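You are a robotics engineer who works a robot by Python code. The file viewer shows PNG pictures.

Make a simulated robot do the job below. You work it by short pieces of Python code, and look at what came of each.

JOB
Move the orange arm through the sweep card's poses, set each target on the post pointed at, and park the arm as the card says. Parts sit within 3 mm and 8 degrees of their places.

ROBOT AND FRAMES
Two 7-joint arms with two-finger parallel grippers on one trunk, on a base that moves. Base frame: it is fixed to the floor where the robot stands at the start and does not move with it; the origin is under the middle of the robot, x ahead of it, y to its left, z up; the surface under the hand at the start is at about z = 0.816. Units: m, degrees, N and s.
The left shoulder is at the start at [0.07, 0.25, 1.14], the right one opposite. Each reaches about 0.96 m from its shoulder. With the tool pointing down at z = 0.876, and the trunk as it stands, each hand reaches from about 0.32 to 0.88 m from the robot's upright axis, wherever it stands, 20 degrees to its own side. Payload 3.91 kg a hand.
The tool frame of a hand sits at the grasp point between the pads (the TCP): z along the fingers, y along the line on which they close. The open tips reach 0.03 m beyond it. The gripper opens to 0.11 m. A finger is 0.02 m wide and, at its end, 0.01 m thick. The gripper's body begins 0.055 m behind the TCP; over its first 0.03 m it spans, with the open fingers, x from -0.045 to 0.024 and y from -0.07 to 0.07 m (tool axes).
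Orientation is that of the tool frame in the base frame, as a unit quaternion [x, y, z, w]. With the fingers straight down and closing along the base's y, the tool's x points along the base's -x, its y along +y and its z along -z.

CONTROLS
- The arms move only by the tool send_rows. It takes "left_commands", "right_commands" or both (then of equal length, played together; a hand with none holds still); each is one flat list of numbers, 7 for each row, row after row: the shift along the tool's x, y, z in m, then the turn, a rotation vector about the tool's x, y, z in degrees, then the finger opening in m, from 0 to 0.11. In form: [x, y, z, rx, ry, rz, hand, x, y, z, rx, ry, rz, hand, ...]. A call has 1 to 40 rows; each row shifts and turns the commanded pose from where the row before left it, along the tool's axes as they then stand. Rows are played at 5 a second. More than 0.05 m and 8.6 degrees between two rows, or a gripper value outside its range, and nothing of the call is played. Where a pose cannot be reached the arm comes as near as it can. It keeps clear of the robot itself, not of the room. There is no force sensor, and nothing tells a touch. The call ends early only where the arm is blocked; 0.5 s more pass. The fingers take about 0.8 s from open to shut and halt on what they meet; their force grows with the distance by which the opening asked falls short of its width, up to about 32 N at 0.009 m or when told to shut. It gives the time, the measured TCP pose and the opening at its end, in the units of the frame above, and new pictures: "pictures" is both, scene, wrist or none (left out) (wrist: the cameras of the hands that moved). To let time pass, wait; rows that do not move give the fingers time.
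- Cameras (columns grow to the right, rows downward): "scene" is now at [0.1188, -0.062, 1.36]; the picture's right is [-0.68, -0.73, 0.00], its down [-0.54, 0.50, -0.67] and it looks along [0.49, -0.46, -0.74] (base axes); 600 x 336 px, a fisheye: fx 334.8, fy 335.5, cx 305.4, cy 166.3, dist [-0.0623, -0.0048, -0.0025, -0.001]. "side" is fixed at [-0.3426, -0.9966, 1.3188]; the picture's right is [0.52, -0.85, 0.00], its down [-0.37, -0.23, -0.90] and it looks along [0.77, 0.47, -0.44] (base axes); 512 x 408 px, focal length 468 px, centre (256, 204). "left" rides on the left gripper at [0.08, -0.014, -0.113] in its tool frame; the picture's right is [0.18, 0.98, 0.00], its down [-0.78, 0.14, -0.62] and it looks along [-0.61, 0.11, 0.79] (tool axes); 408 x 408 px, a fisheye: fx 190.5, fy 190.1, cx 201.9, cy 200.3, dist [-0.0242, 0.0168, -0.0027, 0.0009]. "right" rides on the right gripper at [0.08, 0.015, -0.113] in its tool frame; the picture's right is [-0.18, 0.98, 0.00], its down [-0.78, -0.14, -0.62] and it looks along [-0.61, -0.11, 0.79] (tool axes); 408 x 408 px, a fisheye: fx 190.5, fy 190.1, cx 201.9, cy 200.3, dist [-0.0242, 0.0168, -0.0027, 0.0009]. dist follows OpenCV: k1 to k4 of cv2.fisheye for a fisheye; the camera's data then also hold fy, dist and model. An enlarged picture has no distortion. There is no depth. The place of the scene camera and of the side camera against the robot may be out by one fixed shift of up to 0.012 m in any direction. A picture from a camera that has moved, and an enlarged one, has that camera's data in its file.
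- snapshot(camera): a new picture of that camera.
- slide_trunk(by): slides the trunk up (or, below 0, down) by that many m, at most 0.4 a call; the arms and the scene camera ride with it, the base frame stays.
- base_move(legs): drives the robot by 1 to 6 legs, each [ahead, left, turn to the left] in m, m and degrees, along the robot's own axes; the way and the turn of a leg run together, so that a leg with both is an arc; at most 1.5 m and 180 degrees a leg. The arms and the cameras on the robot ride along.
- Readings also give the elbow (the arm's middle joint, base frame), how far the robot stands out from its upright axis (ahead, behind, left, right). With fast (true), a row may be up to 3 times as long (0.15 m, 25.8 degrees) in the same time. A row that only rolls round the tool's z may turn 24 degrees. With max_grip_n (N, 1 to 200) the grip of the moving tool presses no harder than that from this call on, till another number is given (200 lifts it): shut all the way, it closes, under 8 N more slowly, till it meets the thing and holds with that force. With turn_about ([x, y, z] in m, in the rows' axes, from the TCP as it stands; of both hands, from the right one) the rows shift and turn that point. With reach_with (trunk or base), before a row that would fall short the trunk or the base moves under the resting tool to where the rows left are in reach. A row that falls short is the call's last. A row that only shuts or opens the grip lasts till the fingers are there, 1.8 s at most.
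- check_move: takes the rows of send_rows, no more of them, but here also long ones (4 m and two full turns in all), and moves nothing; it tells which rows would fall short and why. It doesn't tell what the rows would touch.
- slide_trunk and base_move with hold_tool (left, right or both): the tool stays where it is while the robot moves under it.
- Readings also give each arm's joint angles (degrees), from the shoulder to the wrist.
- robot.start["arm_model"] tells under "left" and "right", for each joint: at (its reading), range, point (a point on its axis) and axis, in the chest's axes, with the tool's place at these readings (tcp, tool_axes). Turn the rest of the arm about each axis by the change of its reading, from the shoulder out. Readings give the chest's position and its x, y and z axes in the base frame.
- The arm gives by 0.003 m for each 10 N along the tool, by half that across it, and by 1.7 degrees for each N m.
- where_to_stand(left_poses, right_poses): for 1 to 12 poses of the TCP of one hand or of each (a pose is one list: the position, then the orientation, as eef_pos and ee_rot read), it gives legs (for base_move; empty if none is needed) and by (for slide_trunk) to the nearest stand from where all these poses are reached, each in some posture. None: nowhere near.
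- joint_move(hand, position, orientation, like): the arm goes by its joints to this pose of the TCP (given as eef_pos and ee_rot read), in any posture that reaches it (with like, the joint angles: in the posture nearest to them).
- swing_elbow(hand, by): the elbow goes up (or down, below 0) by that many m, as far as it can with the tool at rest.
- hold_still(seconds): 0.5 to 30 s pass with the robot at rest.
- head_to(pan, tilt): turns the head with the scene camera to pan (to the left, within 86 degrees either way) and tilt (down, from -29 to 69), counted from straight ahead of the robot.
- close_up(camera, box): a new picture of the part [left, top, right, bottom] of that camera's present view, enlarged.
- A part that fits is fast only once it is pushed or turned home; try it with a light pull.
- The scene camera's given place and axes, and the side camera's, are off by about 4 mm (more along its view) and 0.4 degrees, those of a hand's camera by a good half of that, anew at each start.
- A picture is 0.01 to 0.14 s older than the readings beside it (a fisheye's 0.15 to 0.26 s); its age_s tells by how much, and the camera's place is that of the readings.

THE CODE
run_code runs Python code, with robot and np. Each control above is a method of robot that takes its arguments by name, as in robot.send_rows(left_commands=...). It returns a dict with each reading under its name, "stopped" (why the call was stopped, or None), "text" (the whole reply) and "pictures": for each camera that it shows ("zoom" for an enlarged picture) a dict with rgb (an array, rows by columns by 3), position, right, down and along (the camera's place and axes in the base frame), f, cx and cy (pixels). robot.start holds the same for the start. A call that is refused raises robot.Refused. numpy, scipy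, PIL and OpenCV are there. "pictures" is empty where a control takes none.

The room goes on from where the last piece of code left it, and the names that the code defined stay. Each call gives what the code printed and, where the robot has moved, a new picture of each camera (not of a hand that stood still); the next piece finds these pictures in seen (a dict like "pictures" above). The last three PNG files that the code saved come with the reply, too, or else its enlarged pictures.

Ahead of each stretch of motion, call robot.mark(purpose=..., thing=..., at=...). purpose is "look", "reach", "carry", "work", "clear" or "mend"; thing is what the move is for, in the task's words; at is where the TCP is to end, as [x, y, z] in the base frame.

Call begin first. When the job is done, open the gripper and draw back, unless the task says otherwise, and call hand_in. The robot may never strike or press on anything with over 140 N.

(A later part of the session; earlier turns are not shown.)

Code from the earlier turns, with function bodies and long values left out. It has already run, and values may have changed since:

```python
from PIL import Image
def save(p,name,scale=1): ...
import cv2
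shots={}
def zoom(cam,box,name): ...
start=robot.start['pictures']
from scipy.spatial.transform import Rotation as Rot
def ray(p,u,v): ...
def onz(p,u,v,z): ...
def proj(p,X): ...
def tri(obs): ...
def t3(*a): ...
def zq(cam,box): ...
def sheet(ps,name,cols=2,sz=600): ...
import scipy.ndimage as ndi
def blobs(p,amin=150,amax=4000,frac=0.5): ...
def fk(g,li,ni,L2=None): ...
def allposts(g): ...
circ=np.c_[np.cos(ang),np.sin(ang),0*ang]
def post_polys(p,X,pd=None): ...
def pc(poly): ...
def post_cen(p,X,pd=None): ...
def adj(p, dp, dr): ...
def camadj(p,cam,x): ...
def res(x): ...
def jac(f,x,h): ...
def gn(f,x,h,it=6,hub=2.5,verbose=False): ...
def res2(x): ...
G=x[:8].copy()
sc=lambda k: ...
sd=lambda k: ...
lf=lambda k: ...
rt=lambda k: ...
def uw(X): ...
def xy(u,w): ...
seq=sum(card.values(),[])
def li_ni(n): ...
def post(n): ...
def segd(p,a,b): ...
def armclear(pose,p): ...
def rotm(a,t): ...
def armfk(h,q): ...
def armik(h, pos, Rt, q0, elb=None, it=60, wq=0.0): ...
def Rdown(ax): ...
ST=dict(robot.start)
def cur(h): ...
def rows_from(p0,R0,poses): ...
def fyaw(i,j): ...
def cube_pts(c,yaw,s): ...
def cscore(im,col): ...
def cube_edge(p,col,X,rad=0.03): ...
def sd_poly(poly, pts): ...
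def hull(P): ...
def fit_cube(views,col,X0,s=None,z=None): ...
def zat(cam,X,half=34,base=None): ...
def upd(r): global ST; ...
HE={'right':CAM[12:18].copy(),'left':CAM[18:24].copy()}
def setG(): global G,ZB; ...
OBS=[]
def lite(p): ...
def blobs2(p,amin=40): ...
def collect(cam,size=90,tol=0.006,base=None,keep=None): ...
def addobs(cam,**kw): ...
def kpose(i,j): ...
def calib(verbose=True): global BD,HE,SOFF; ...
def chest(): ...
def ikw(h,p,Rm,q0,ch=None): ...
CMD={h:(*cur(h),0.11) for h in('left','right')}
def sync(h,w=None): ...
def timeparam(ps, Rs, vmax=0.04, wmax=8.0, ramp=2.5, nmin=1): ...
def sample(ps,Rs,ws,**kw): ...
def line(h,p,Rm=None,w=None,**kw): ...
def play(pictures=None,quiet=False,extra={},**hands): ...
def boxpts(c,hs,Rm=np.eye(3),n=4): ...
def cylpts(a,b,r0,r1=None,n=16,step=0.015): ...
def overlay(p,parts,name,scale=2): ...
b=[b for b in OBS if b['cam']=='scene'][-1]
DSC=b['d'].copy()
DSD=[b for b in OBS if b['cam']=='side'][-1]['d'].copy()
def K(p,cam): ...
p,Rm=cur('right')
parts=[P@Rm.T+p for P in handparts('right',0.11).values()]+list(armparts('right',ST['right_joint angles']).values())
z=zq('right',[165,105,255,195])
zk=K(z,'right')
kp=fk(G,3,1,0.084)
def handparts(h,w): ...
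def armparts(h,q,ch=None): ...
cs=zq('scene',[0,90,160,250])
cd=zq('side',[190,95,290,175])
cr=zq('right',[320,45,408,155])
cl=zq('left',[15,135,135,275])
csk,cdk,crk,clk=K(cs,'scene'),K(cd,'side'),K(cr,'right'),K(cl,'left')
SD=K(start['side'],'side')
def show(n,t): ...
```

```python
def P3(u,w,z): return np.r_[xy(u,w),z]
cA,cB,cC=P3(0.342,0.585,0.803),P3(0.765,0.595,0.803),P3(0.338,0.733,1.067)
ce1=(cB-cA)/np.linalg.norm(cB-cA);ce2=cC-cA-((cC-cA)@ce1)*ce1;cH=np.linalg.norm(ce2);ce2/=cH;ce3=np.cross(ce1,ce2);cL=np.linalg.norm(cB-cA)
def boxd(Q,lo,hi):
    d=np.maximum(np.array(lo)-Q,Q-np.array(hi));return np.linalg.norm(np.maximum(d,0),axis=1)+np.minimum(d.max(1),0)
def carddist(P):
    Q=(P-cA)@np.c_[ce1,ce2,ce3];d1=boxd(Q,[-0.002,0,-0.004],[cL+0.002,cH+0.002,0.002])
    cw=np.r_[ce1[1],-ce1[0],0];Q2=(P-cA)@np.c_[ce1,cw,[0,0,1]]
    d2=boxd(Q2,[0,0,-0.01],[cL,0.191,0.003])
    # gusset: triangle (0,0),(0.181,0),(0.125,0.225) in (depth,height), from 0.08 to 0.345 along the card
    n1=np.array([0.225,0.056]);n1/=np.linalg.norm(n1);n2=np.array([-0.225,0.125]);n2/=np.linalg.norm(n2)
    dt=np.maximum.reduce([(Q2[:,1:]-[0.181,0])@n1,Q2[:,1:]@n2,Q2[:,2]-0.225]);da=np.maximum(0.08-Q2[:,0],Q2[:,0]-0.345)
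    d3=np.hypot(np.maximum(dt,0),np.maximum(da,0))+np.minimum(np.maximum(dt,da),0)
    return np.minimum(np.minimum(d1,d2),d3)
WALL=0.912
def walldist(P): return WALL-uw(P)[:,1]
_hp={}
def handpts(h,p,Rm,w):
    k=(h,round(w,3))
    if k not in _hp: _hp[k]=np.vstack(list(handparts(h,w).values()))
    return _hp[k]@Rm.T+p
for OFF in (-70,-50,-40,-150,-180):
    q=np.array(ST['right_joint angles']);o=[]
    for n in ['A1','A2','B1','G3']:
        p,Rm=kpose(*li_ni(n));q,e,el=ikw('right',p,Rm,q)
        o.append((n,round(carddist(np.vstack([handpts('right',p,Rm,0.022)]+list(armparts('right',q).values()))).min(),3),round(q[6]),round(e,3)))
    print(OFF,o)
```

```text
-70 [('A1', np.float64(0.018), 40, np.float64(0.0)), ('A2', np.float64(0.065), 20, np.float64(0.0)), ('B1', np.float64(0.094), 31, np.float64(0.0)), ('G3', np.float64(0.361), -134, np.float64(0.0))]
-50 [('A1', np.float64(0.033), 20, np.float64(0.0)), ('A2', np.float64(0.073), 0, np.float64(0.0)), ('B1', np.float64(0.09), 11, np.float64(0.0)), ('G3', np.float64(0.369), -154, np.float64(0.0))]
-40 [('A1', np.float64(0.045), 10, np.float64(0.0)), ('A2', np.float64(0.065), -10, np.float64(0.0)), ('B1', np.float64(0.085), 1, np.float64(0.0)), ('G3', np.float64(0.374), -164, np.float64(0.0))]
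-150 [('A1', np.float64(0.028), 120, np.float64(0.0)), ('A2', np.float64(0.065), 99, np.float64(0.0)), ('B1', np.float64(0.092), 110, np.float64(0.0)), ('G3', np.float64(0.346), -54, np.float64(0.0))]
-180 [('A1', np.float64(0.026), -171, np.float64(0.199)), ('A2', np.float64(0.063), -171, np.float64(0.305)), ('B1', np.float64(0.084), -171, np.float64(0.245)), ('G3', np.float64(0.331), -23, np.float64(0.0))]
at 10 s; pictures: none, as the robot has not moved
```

```python
OFF=-55;ZK=0.916
def chain(h,segs):
    keep=CMD[h];out=[]
    for s in segs:
        o=line(h,*s[0],**s[1]) if isinstance(s,tuple) else s
        out+=o;CMD[h]=o[-1]
    CMD[h]=keep;return out
def spline_path(h,pts,Rm=None,rspan=(0,1),blend=0.03,vmax=0.04,slow=None,**kw):
    # polyline with rounded corners; the turn is spread over rspan of the way; slow=[(point,radius,v)]
    p0,R0,w0=CMD[h];P=[p0]+[np.array(p,float) for p in pts];D=[P[0]]
    bl=np.broadcast_to(blend,max(len(P)-2,1))
    for i in range(1,len(P)-1):
        a,b,c=P[i-1],P[i],P[i+1];la,lb=np.linalg.norm(b-a),np.linalg.norm(c-b)
        ra=min(bl[i-1],la*(0.9 if i==1 else 0.5));rb=min(bl[i-1],lb*(0.9 if i==len(P)-2 else 0.5))
        s,e=b+(a-b)/max(la,1e-9)*ra,b+(c-b)/max(lb,1e-9)*rb
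        D+=[(1-t)**2*s+2*t*(1-t)*b+t*t*e for t in np.linspace(0,1,12)]
    D.append(P[-1]);D=np.array(D);c=np.r_[0,np.cumsum(np.linalg.norm(np.diff(D,axis=0),axis=1)+1e-9)]
    s=np.linspace(0,1,240);ps=np.c_[[np.interp(s*c[-1],c,D[:,k]) for k in range(3)]].T
    Rm=R0 if Rm is None else Rm;rv=Rot.from_matrix(R0.T@Rm).as_rotvec()
    if kw.pop('long',False): rv=rv*(1-2*np.pi/np.linalg.norm(rv))
    a=np.clip((s-rspan[0])/(rspan[1]-rspan[0]),0,1);a=0.5*a+0.5*(3*a*a-2*a**3)
    Rs=R0@Rot.from_rotvec(np.outer(a,rv)).as_matrix()
    vm=np.full(len(s),vmax)
    for q,rad,v in (slow or []): vm=np.minimum(vm,v+np.maximum(0,np.linalg.norm(ps-q,axis=1)-rad)*0.45)
    return sample(ps,Rs,np.full(len(s),w0),vmax=vm,**kw)
def setw(rows,w,i0=0): return [(p,Rm,w if i>=i0 else ww) for i,(p,Rm,ww) in enumerate(rows)]
pk,Rk=kpose(3,1)
rows=setw(line('right',pk,Rk,vmax=0.009,ramp=3),0.036)
print([round(r[0][2],3) for r in rows])
play(right=rows)
addobs('right',size=90)
z=zq('right',[140,110,260,230]);kp=fk(G,3,1,0.084)
overlay(K(z,'right'),[np.r_[kp,0.908]+circ*0.011]+[P@cur('right')[1].T+cur('right')[0] for k,P in handparts('right',ST['right_width']).items() if k in('f1','f2')],'a.png')
```

```text
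[np.float64(0.98), np.float64(0.974), np.float64(0.966), np.float64(0.958), np.float64(0.949), np.float64(0.94), np.float64(0.932), np.float64(0.924), np.float64(0.918), np.float64(0.916)]
right 10 rows; t 12.6 pos [ 0.373  -0.2774  0.9159] err mm [-0.4 -0.3 -0.1] rot err [-0.17  0.15 -0.24] w 0.0358 q [  78.   45.  -95.  128. -105.   85.  -35.]
right 13 posts; area ratio 0.94
at 13 s; pictures: scene, right, side, a.png
```

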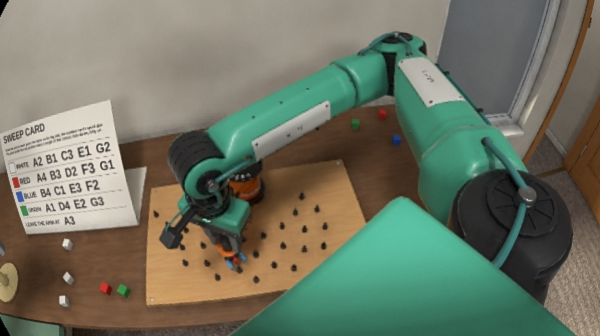

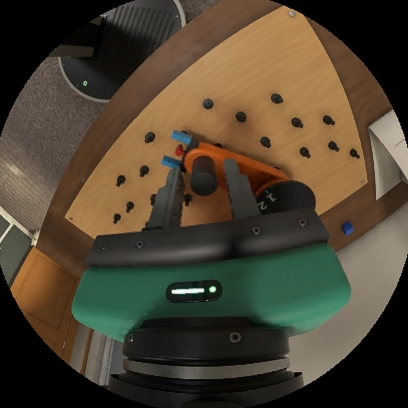

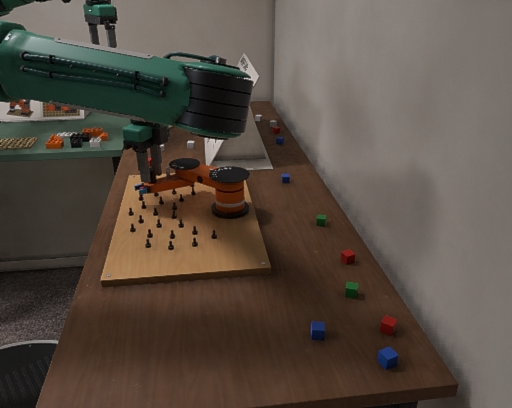

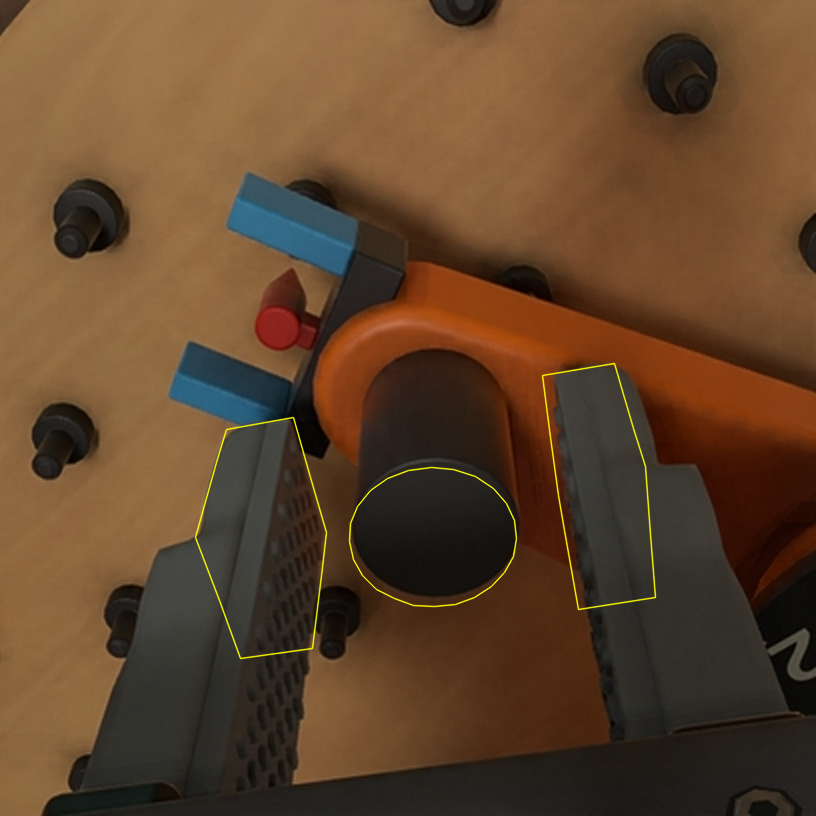

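```python
calib()
POSE=(3,1)
def sweep_rows(a,b,dwell=3):
    s=np.linspace(0,1,80);ks=[kpose(a[0]+(b[0]-a[0])*t,a[1]+(b[1]-a[1])*t) for t in s]
    d0=CMD['right'][0]-ks[0][0]
    rows=sample([k[0]+d0*(1-t) for k,t in zip(ks,s)],[k[1] for k in ks],np.zeros(80),vmax=0.026,wmax=7.5,ramp=2.5)
    return rows+[rows[-1]]*dwell
def lookpose(n,cam='right'):
    z=zq(cam,[140,105,320,240]) if False else zq(cam,[150,110,270,230])
    zk=K(z,cam);i,j=li_ni(n);im=z['rgb'].copy();t=fk(G,i,j)
    for zz in (0.8465,):
        c=proj(zk,np.r_[t,zz])[0];cv2.circle(im,(int(round(c[0])),int(round(c[1]))),4,(255,255,0),1)
    cv2.putText(im,n,(5,25),0,0.8,(255,255,255),2);return im
def goto(n):
    global POSE
    robot.mark(purpose='work',thing='orange arm, pose '+n,at=[float(v) for v in kpose(*li_ni(n))[0]])
    play(right=sweep_rows(POSE,li_ni(n)));POSE=li_ni(n)
robot.mark(purpose='work',thing='orange arm, pose A2',at=[float(v) for v in kpose(0,1)[0]])
play(right=[(CMD['right'][0],CMD['right'][1],0.0)],extra=dict(max_grip_n=25))
goto('A2')
Image.fromarray(lookpose('A2')).resize((816,816)).save('a.png')
save(zq('scene',[130,130,280,280]),'b.png');save(zq('side',[140,140,270,240]),'c.png',2)
```

```text
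board [ 0.4479 -0.4433 89.3567  0.8176] +- [0.0006 0.0005 0.1126 0.0014]
HE right [-2.0872  0.9296 -4.9151 -2.2507 -1.8599  4.351 ] +- [0.7 1.  1.1 1.5 1.6 1.7]
HE left [ 1.649   0.0212  4.5361 -3.7401 -0.9502 -0.3287] +- [1.2 1.3 1.3 2.8 2.2 2.2]
stands [0] [-0.243  -0.9969  0.8921]
   right 1 17 0.34 [-0.   0.   0.1 -0.5 -1.3  1.5]
   left 1 9 0.24 [ 0.2 -0.1  0.1  0.3  1.1  0.9]
   scene 1 25 0.25 [ 8.   5.8 -1.3 -2.   2.3 -7.6]
   right 1 19 0.42 [ 0.1 -0.4 -0.   1.   1.1 -1. ]
   left 1 3 0.22 [-0.1 -0.  -0.1  0.5 -1.1 -0.3]
   right 1 13 0.31 [-0.2  0.6 -0.1 -1.9 -0.2  0. ]
right 1 rows; t 13.4 pos [ 0.3727 -0.2776  0.9163] err mm [-0.7 -0.5  0.3] rot err [ 0.01 -0.16  0.17] w 0.0213 q [  78.   45.  -95.  128. -105.   85.  -36.]
right 14 rows; t 16.3 pos [ 0.5556 -0.2961  0.9167] err mm [ 0.8 -0.3  0.7] rot err [0.1  0.4  0.01] w 0.0212 q [  77.   31.  -88.   95. -101.   87.    5.]
at 16 s; pictures: scene, right, side, a.png, b.png, c.png
```

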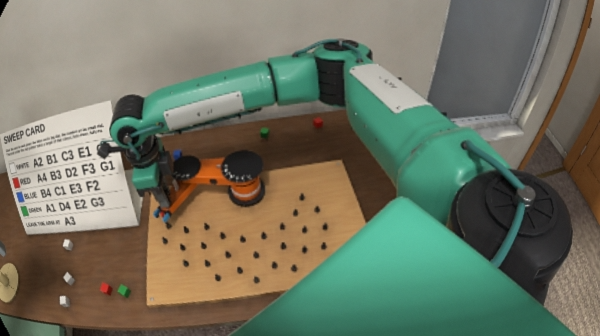

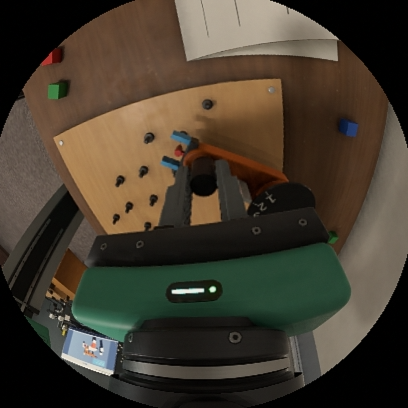

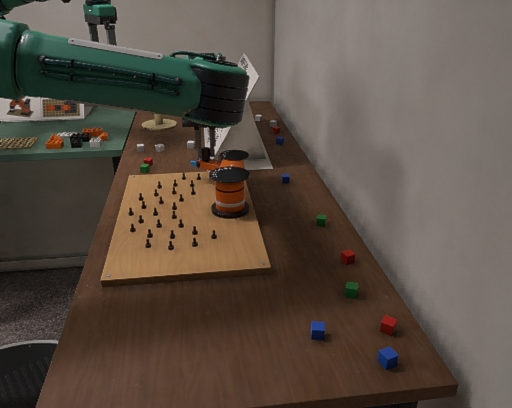

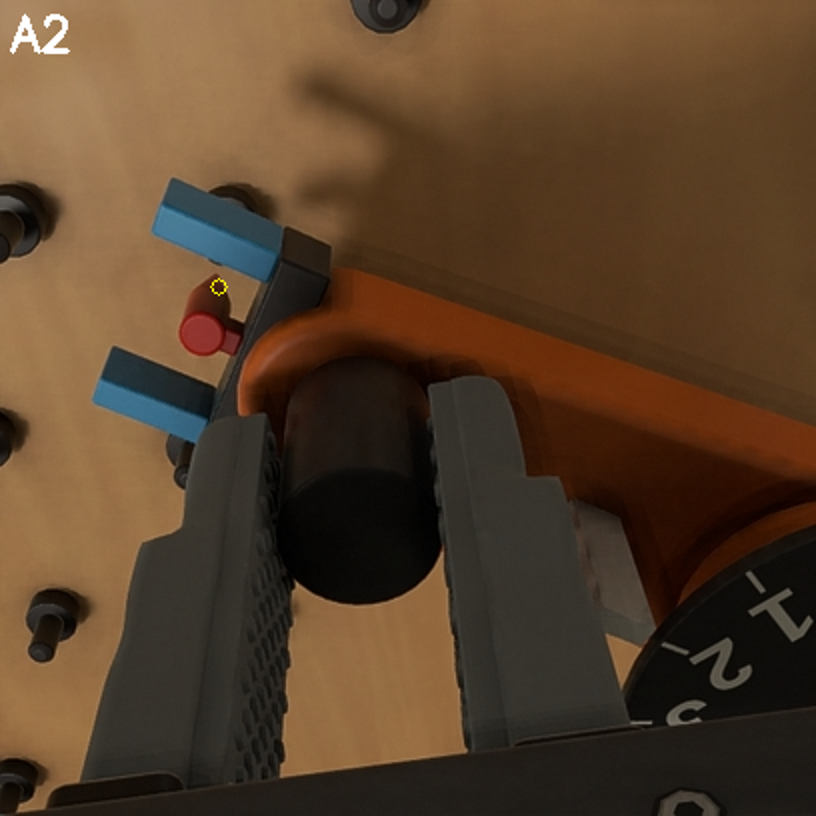

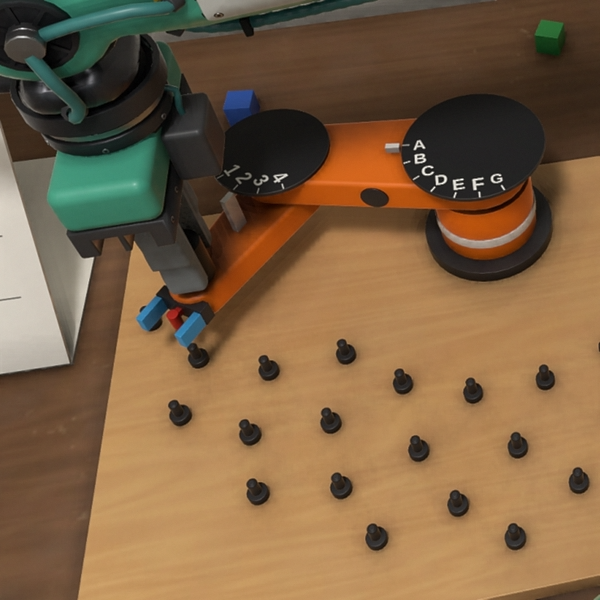

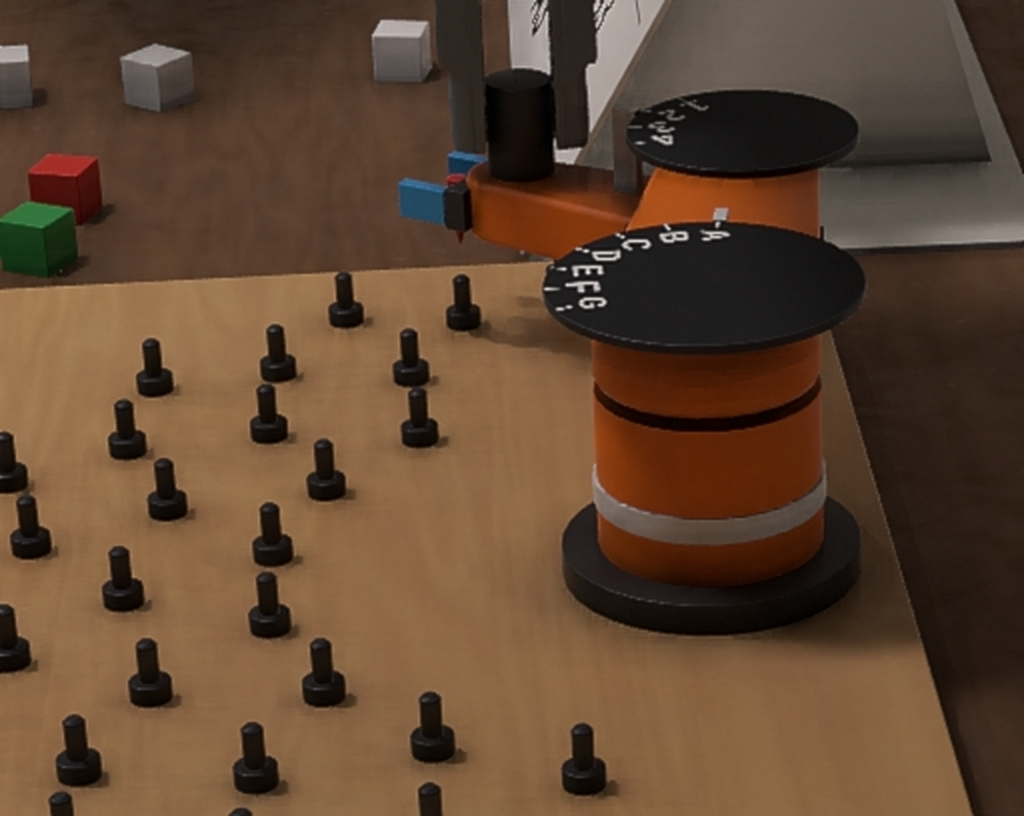

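```python
addobs('right',size=100)
ims=[];ims2=[]
def dials(n):
    i,j=li_ni(n);X=np.r_[(fk(G,i,j,0.03)*0.6+G[:2]*0.4),0.89]
    z=zat('scene',X,half=62);im=cv2.resize(z['rgb'],(408,408),interpolation=cv2.INTER_AREA);cv2.putText(im,n,(5,25),0,0.8,(255,255,255),2);return im
for n in seq[1:10]:
    goto(n);ims.append(lookpose(n));ims2.append(dials(n));addobs('right',size=100)
sheet(ims,'a.png',3);sheet(ims2,'b.png',3);calib()
Image.open('a.png').save('a.png');Image.open('b.png').save('b.png')
```

```text
right 7 posts; area ratio 1.01
right 5 rows; t 17.4 pos [ 0.5326 -0.2608  0.9149] err mm [-0.9 -0.1 -1.1] rot err [ 0.    0.   -0.02] w 0.0212 q [  76.   29.  -88.  100. -103.   88.   16.]
right 4 posts; area ratio 0.96
right 15 rows; t 20.5 pos [ 0.4157 -0.2916  0.9158] err mm [ 0.6  0.4 -0.2] rot err [-0.02  0.16  0.28] w 0.0212 q [  80.   44.  -95.  121. -103.   84.  -46.]
right 20 posts; area ratio 0.92
right 9 rows; t 22.4 pos [ 0.3325 -0.2775  0.9172] err mm [-0.   0.3  1.2] rot err [-0.07 -0.41  0.43] w 0.0212 q [  77.   49.  -95.  135. -108.   85.  -28.]
right 13 posts; area ratio 0.92
right 14 rows; t 25.6 pos [ 0.2664 -0.4246  0.9165] err mm [-0.3 -0.1  0.5] rot err [ 0.23 -0.04  0.14] w 0.0212 q [  81.   78. -100.  136. -106.   78. -119.]
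right 12 posts; area ratio 0.95
right 17 rows; t 29.1 pos [ 0.4948 -0.3313  0.9168] err mm [ 1.9 -0.7  0.8] rot err [ 0.    0.16 -0.65] w 0.0212 q [  80.   40.  -92.  106. -100.   84.  -43.]
right 24 posts; area ratio 0.94
right 5 rows; t 30.2 pos [ 0.471  -0.2913  0.9159] err mm [ 2.2 -1.3 -0.1] rot err [-0.17 -0.15 -0.03] w 0.0212 q [  79.   38.  -92.  111. -102.   85.  -31.]
right 18 posts; area ratio 0.97
right 9 rows; t 32.1 pos [ 0.3741 -0.2763  0.9158] err mm [ 0.5  0.7 -0.2] rot err [-0.06 -0.25 -0.11] w 0.0212 q [  78.   45.  -95.  128. -106.   84.  -35.]
right 14 posts; area ratio 0.94
right 14 rows; t 35.0 pos [ 0.3012 -0.3957  0.9156] err mm [ 0.7  0.4 -0.4] rot err [0.26 0.2  0.13] w 0.0212 q [  82.   69. -101.  134. -105.   79. -118.]
right 12 posts; area ratio 0.95
right 10 rows; t 37.1 pos [ 0.2543 -0.3904  0.9151] err mm [ 1.1  0.3 -0.9] rot err [ 0.21 -0.09 -0.15] w 0.0212 q [  78.   75. -100.  141. -108.   79.  -87.]
right 12 posts; area ratio 0.94
board [ 0.4493 -0.4442 89.3414  0.8178] +- [0.0002 0.0002 0.0835 0.0014]
HE right [-0.6779  1.4369 -4.4305 -2.5747 -3.4251  4.3432] +- [0.4 0.9 1.1 0.9 1.  1.2]
HE left [ 1.3695  0.7535  5.1598 -4.9824 -1.3617 -0.4479] +- [1.1 1.3 1.3 2.7 2.2 2.1]
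stands [0] [-0.554   0.1772  0.1357]
   right 1 12 0.56 [ 0.3 -0.2  0.5  0.3 -1.8  1.3]
   right 1 24 0.4 [-0.4  0.1 -0.7  0.8 -1.  -1.8]
   right 1 18 0.4 [ 0.3  0.1  0.7 -0.4  2.7 -0.3]
   right 1 14 0.47 [-0.1 -0.3  1.   0.5 -0.1  0.8]
   right 1 12 0.44 [-0.  -0.2 -0.5  0.7 -0.7  1.5]
   right 1 12 0.37 [ 0.3 -0.   0.3 -0.3 -0.4  0.8]
at 37 s; pictures: scene, right, side, a.png, b.png
```

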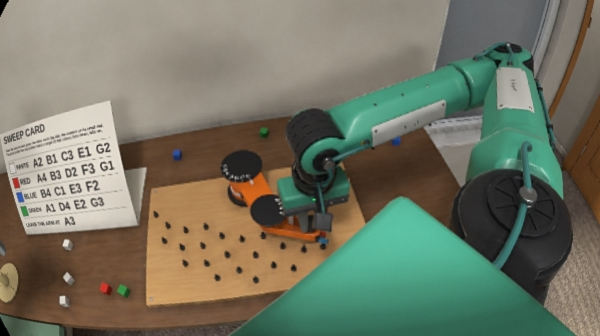

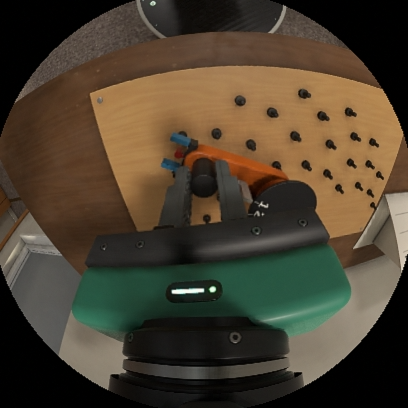

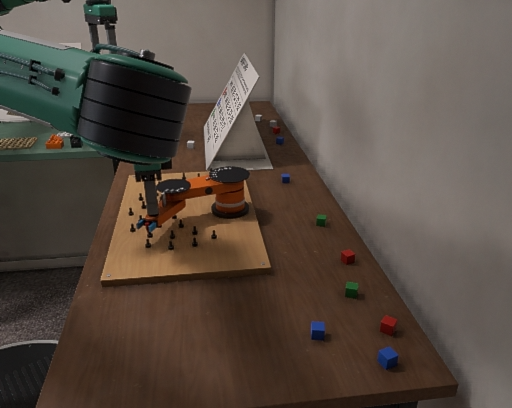

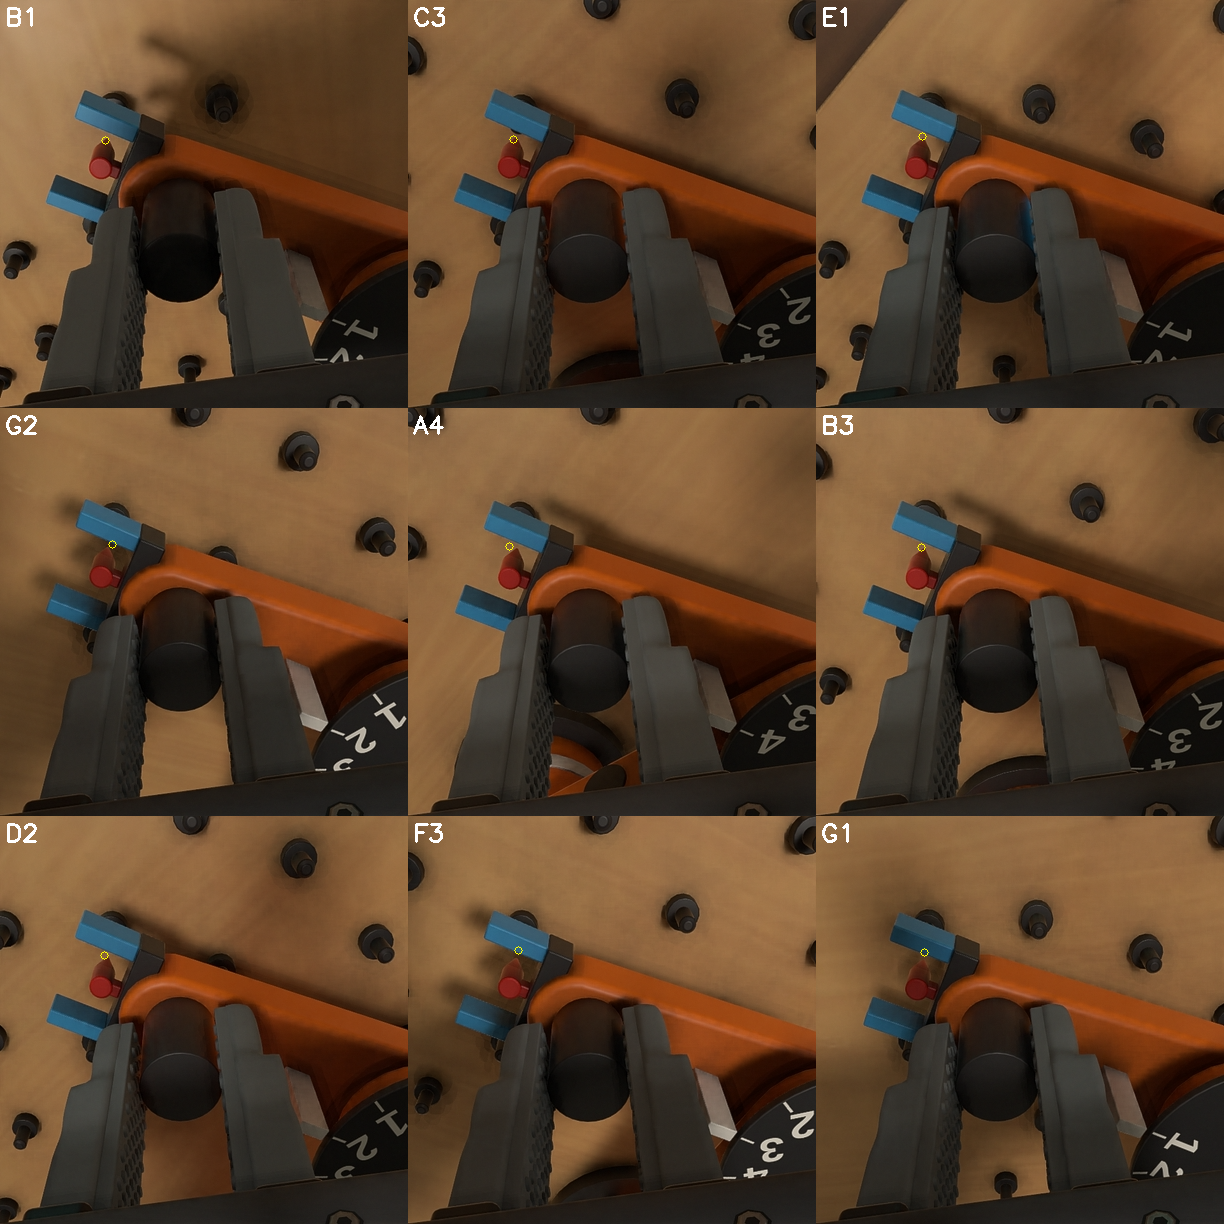

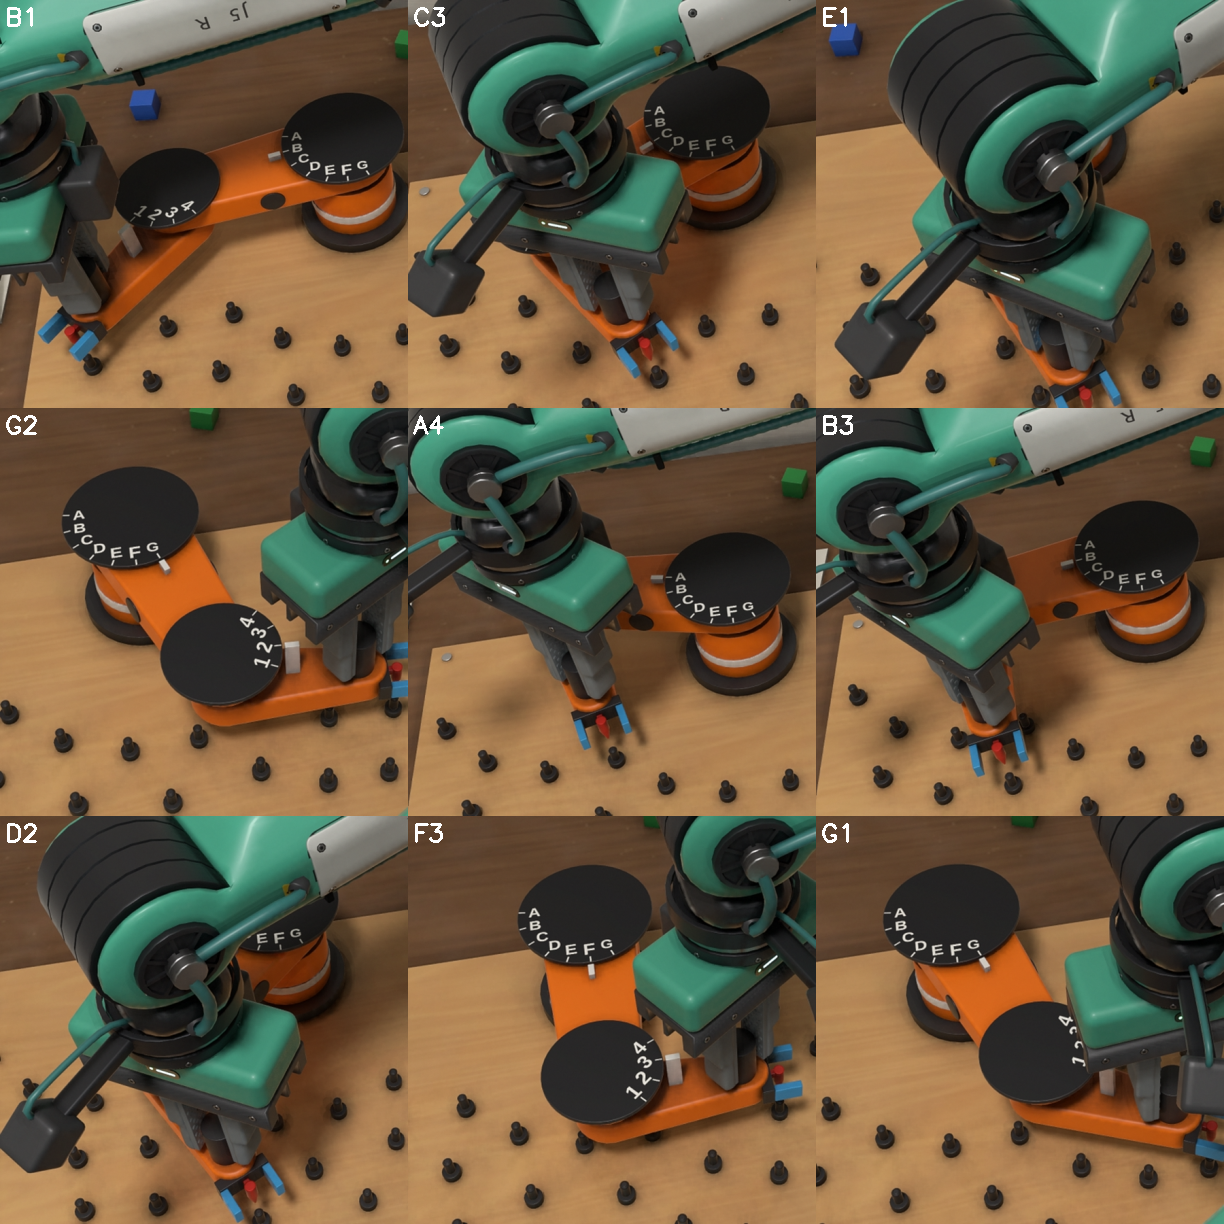

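```python
ims=[];ims2=[]
for n in seq[10:]:
    goto(n);ims.append(lookpose(n));ims2.append(dials(n));addobs('right',size=100)
robot.mark(purpose='work',thing='orange arm, swung clear of the posts to be filled',at=[float(v) for v in kpose(1,1)[0]])
play(right=sweep_rows(POSE,(1,1),dwell=1));POSE=(1,1);ims.append(lookpose('B2'));ims2.append(dials('B2'));addobs('right',size=100)
calib();sheet(ims,'a.png',3);sheet(ims2,'b.png',3)
```

```text
right 15 rows; t 40.2 pos [ 0.4538 -0.3232  0.9169] err mm [ 0.7 -0.3  0.9] rot err [-0.03  0.16 -0.38] w 0.0212 q [  82.   44.  -96.  113. -100.   82.  -58.]
right 26 posts; area ratio 0.95
right 13 rows; t 42.9 pos [ 0.4687 -0.2441  0.9173] err mm [ 1.4 -0.8  1.3] rot err [ 0.1  -0.2  -0.24] w 0.0212 q [  78.   33.  -92.  112. -103.   86.    6.]
right 7 posts; area ratio 0.93
right 18 rows; t 46.6 pos [ 0.3264 -0.3486  0.9161] err mm [-0.6  0.8  0.1] rot err [ 0.07 -0.14  0.27] w 0.0212 q [  82.   60. -101.  133. -105.   80.  -90.]
right 16 posts; area ratio 0.94
right 5 rows; t 47.8 pos [ 0.2842 -0.3648  0.9168] err mm [-1.3 -0.3  0.8] rot err [ 0.14 -0.29  0.53] w 0.0212 q [  81.   67. -102.  138. -108.   79.  -87.]
right 17 posts; area ratio 0.94
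right 22 rows; t 52.3 pos [ 0.592  -0.3018  0.9155] err mm [-0.2  0.1 -0.5] rot err [ 0.07  0.36 -0.67] w 0.0212 q [  78.   27.  -88.   86. -100.   86.   26.]
right 1 posts; area ratio 1.0
right 24 rows; t 57.2 pos [ 0.3758 -0.3475  0.9153] err mm [ 1.6  1.3 -0.7] rot err [-0.05  0.25  0.39] w 0.0212 q [  83.   54.  -99.  126. -102.   80.  -97.]
right 20 posts; area ratio 0.97
right 10 rows; t 59.3 pos [ 0.3232 -0.3163  0.9166] err mm [ 0.6 -3.   0.6] rot err [ 0.04 -0.16  0.15] w 0.0212 q [  80.   56.  -99.  136. -106.   82.  -58.]
right 17 posts; area ratio 0.93
right 14 rows; t 62.2 pos [ 0.2954 -0.4507  0.9164] err mm [ 0.8 -0.5  0.4] rot err [-0.01  0.23  0.59] w 0.0212 q [  85.   76. -103.  130. -102.   78. -149.]
right 12 posts; area ratio 0.95
right 20 rows; t 66.6 pos [ 0.5013 -0.269   0.9162] err mm [2.  0.1 0.2] rot err [-0.17  0.3  -0.36] w 0.0212 q [  79.   33.  -92.  106. -101.   85.   -6.]
right 9 posts; area ratio 0.99
board [ 0.4494 -0.4443 89.3664  0.8178] +- [0.0001 0.0001 0.0728 0.0014]
HE right [-0.5846  1.5919 -4.3318 -3.2411 -2.8279  4.0534] +- [0.3 0.9 1.1 0.7 0.9 1.1]
HE left [ 1.3701  0.8464  5.1699 -5.0036 -1.181  -0.7453] +- [1.1 1.3 1.3 2.7 2.1 2.1]
stands [0] [-0.3094  0.376   0.1474]
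   right 1 16 0.4 [-0.   0.1 -0.6  0.1  0.3 -0.7]
   right 1 17 0.36 [-0.  -0.   0.5 -0.5 -0.3  0.6]
   right 1 20 0.35 [ 0.1 -0.   0.7 -0.4  0.6 -0.5]
   right 1 17 0.35 [-0.4  0.1  0.4 -0.7 -0.7  0.8]
   right 1 12 0.37 [ 0.7  0.4  0.2 -0.9  0.8  1.7]
   right 1 9 0.43 [ 0.1  0.4  0.5 -1.1  1.9 -0.9]
at 67 s; pictures: scene, right, side, a.png, b.png
```

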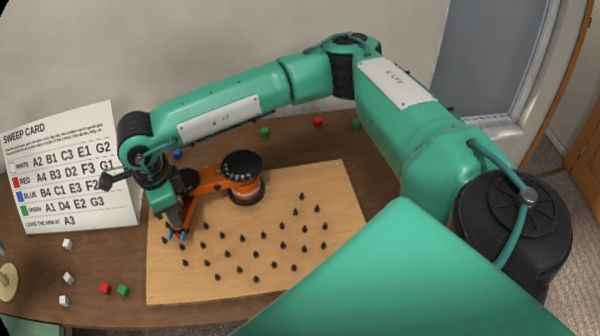

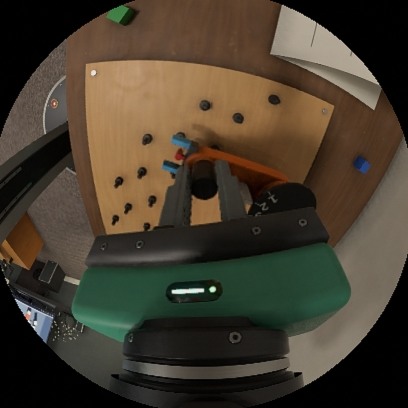

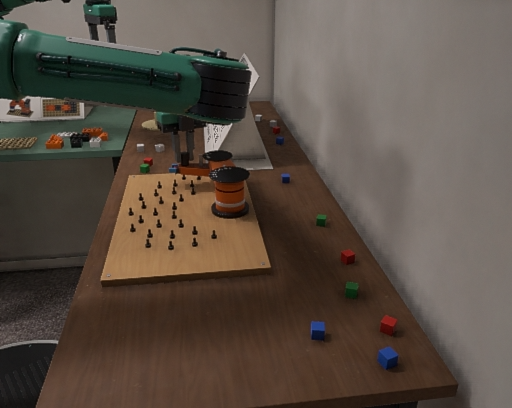

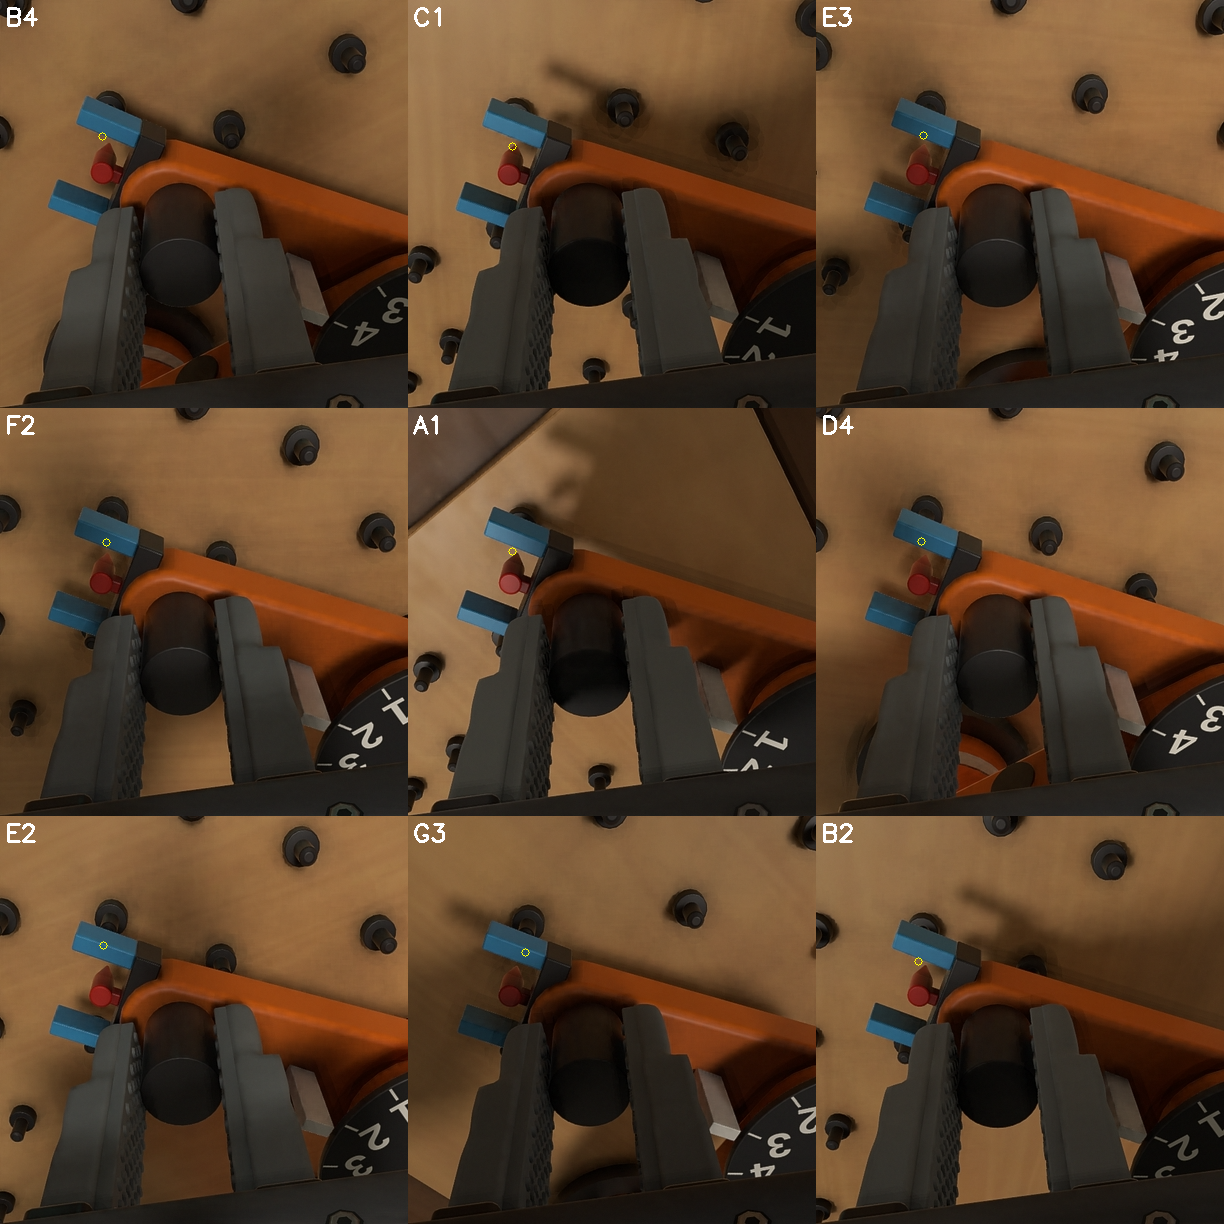

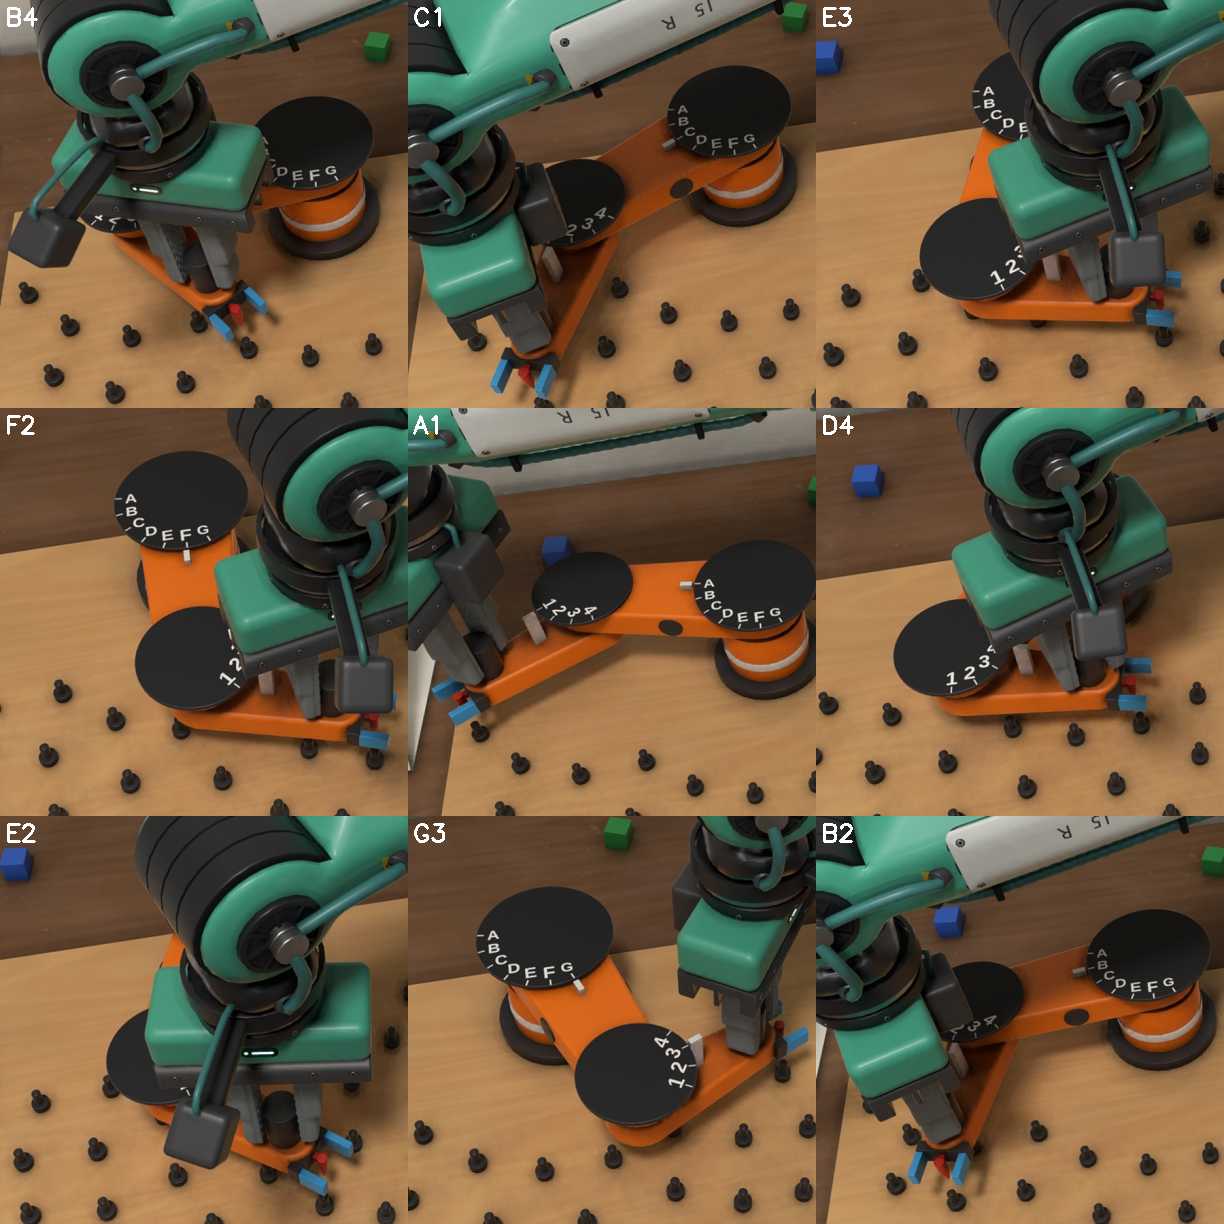

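```python
zref=zq('right',[150,110,270,230]);print(lite(zref))
def ptr_px(im):
    im=im.astype(float);m=(im[...,0]>110)&(im[...,1]<0.33*im[...,0])&(im[...,2]>0.16*im[...,0])&(im[...,2]>0.8*im[...,1])
    m[:,125:]=False;m[:150]=False
    m=ndi.binary_opening(m,structure=cv2.getStructuringElement(cv2.MORPH_ELLIPSE,(11,11)))
    return np.array(ndi.center_of_mass(m))[::-1],m.sum()
def joints_from(pt):
    d=pt-G[:2];r=np.linalg.norm(d);f=np.arccos((r*r-0.13**2-0.11**2)/(2*0.13*0.11))
    t=np.arctan2(d[1],d[0])-np.arctan2(0.11*np.sin(f),0.13+0.11*np.cos(f));return np.degrees(t)%360,np.degrees(f)
def batchcam(b,z):
    h=HE[b['cam']]+b['d'];q=adj(b['o'][0][0],h[:3],h[3:]);q.update(f=z['f'],cx=z['cx'],cy=z['cy']);return q
rb_=[b for b in OBS if b['cam']=='right' and b['stand']==1]
bs=rb_[-8:];nm=['B4','C1','E3','F2','D4','E2','G3','B2'];idx=[0,1,2,3,5,6,7,8]
for n,b,k in zip(nm,bs,idx):
    c,a=ptr_px(ims[k]);X=onz(batchcam(b,zref),*c,0.8696);t,f=joints_from(X[:2]);i,j=li_ni(n)
    print(n,c.round(1),a,'ptr err mm',((X[:2]-post(n))*1e3).round(1),'joint err',round(t-(G[4]+20*(i-3)),1),round(f-(65+25*(j-1)),1))
c,a=ptr_px(shots['knob']['rgb'][:,:]);
X=onz(batchcam(rb_[1],shots['knob']),82,172,0.8696);print('free D2',(X[:2]-post('D2'))*1e3,joints_from(X[:2]))
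```

```text
{'position': array([ 0.5561, -0.2072,  1.0286]), 'right': array([ 0.7509, -0.6603, -0.0008]), 'down': array([-0.5193, -0.5913,  0.617 ]), 'along': array([-0.4079, -0.463 , -0.7869]), 'f': 570.1, 'cx': 174.0, 'cy': 311.9, 'age_s': 0.17}
scipy/ndimage/_measurements.py:1550: RuntimeWarning: invalid value encountered in scalar divide
  results = [sum_labels(input * grids[dir].astype(float), labels, index) / normalizer
B4 [nan nan] 0 ptr err mm [nan nan] joint err nan nan
C1 [nan nan] 0 ptr err mm [nan nan] joint err nan nan
E3 [nan nan] 0 ptr err mm [nan nan] joint err nan nan
F2 [nan nan] 0 ptr err mm [nan nan] joint err nan nan
D4 [nan nan] 0 ptr err mm [nan nan] joint err nan nan
E2 [nan nan] 0 ptr err mm [nan nan] joint err nan nan
G3 [nan nan] 0 ptr err mm [nan nan] joint err nan nan
B2 [101.  177.5] 123 ptr err mm [ 0.2 -3.2] joint err -1.4 2.7
free D2 [ 0.1819 -0.3279] (np.float64(89.21798213395839), np.float64(65.33526109692659))
at 67 s; pictures: 311_zoom.png
```

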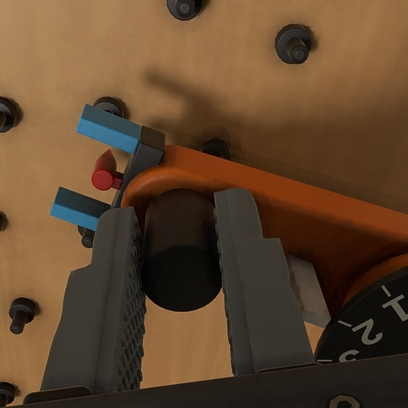

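```python
def ptr_px(im):
    im=cv2.GaussianBlur(im,(0,0),0.8).astype(float)+2;m=(im[...,1]<0.42*im[...,0])&(im[...,2]>0.72*im[...,1])&(im[...,0]>40)
    m[:,122:]=False;m[:150]=False;m[:,:80]=False;m[200:]=False
    ys,xs=np.nonzero(m);y1=ys.max()+0.5;x0=xs[ys>y1-18].min()-0.5
    return np.array([x0+11,y1-10.5]),m.sum()
for n,b,k in zip(nm,bs,idx):
    c,a=ptr_px(ims[k]);X=onz(batchcam(b,zref),*c,0.8696);t,f=joints_from(X[:2]);i,j=li_ni(n)
    print(n,c.round(1),a,'ptr err mm',((X[:2]-post(n))*1e3).round(1),'joint err',round(t-(G[4]+20*(i-3)),1),round(f-(65+25*(j-1)),1))
sheet([cv2.resize(i[70:220,40:190],(400,400),interpolation=cv2.INTER_CUBIC) for i in ims],'a.png',3)
```

```text
B4 [103.5 172. ] 394 ptr err mm [ 3.  -2.2] joint err -1.7 1.5
C1 [101.5 173. ] 381 ptr err mm [ 1.2 -2.1] joint err -1.6 2.8
E3 [102.5 173. ] 372 ptr err mm [ 2.6 -1.8] joint err -0.8 2.1
F2 [102.5 174. ] 384 ptr err mm [ 3.3 -2.5] joint err -1.2 3.4
D4 [104.5 175. ] 364 ptr err mm [ 5.2 -1.6] joint err -2.0 2.8
E2 [101.5 179. ] 419 ptr err mm [ 3.1 -6.8] joint err -1.7 5.9
G3 [102.5 178. ] 277 ptr err mm [ 5.1 -2.4] joint err -0.2 3.1
B2 [103.5 178. ] 376 ptr err mm [ 0.7 -3.8] joint err -1.8 3.2
at 67 s; pictures: a.png
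```

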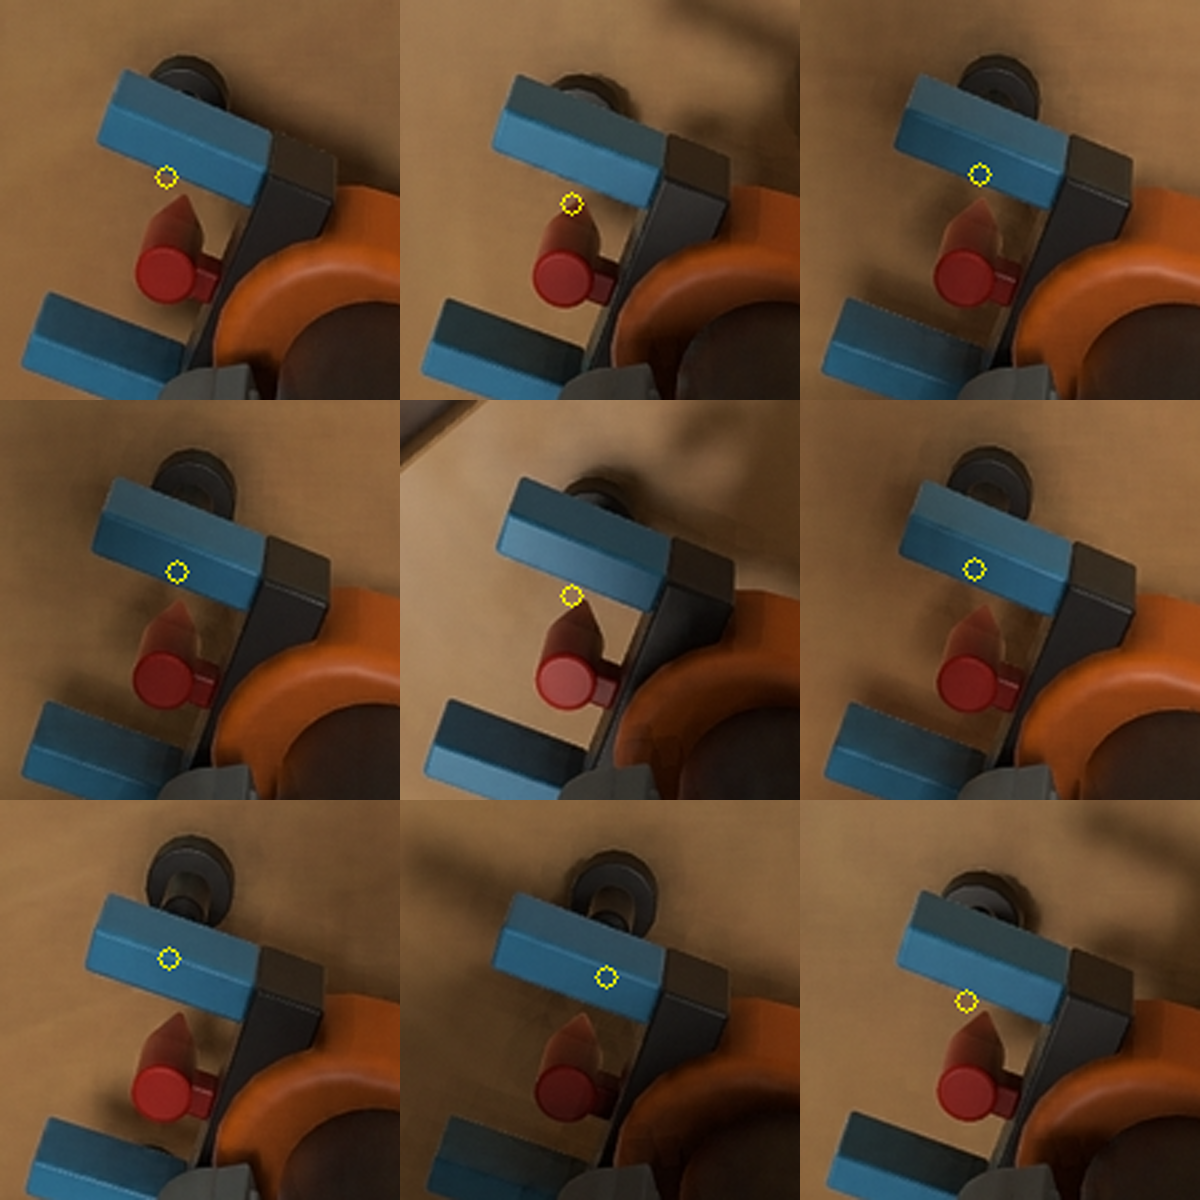

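```python
import glob,os
fs=sorted(glob.glob('*_zoom.png'));print(len(fs),fs[:2]);print(Image.open(fs[-1]).info)
```

```text
0 []
Traceback (most recent call last):
  File "code33", line 3, in <module>
    fs=sorted(glob.glob('*_zoom.png'));print(len(fs),fs[:2]);print(Image.open(fs[-1]).info)
                                                                              ~~^^^^
IndexError: list index out of range
at 67 s; pictures: none, as the robot has not moved
```

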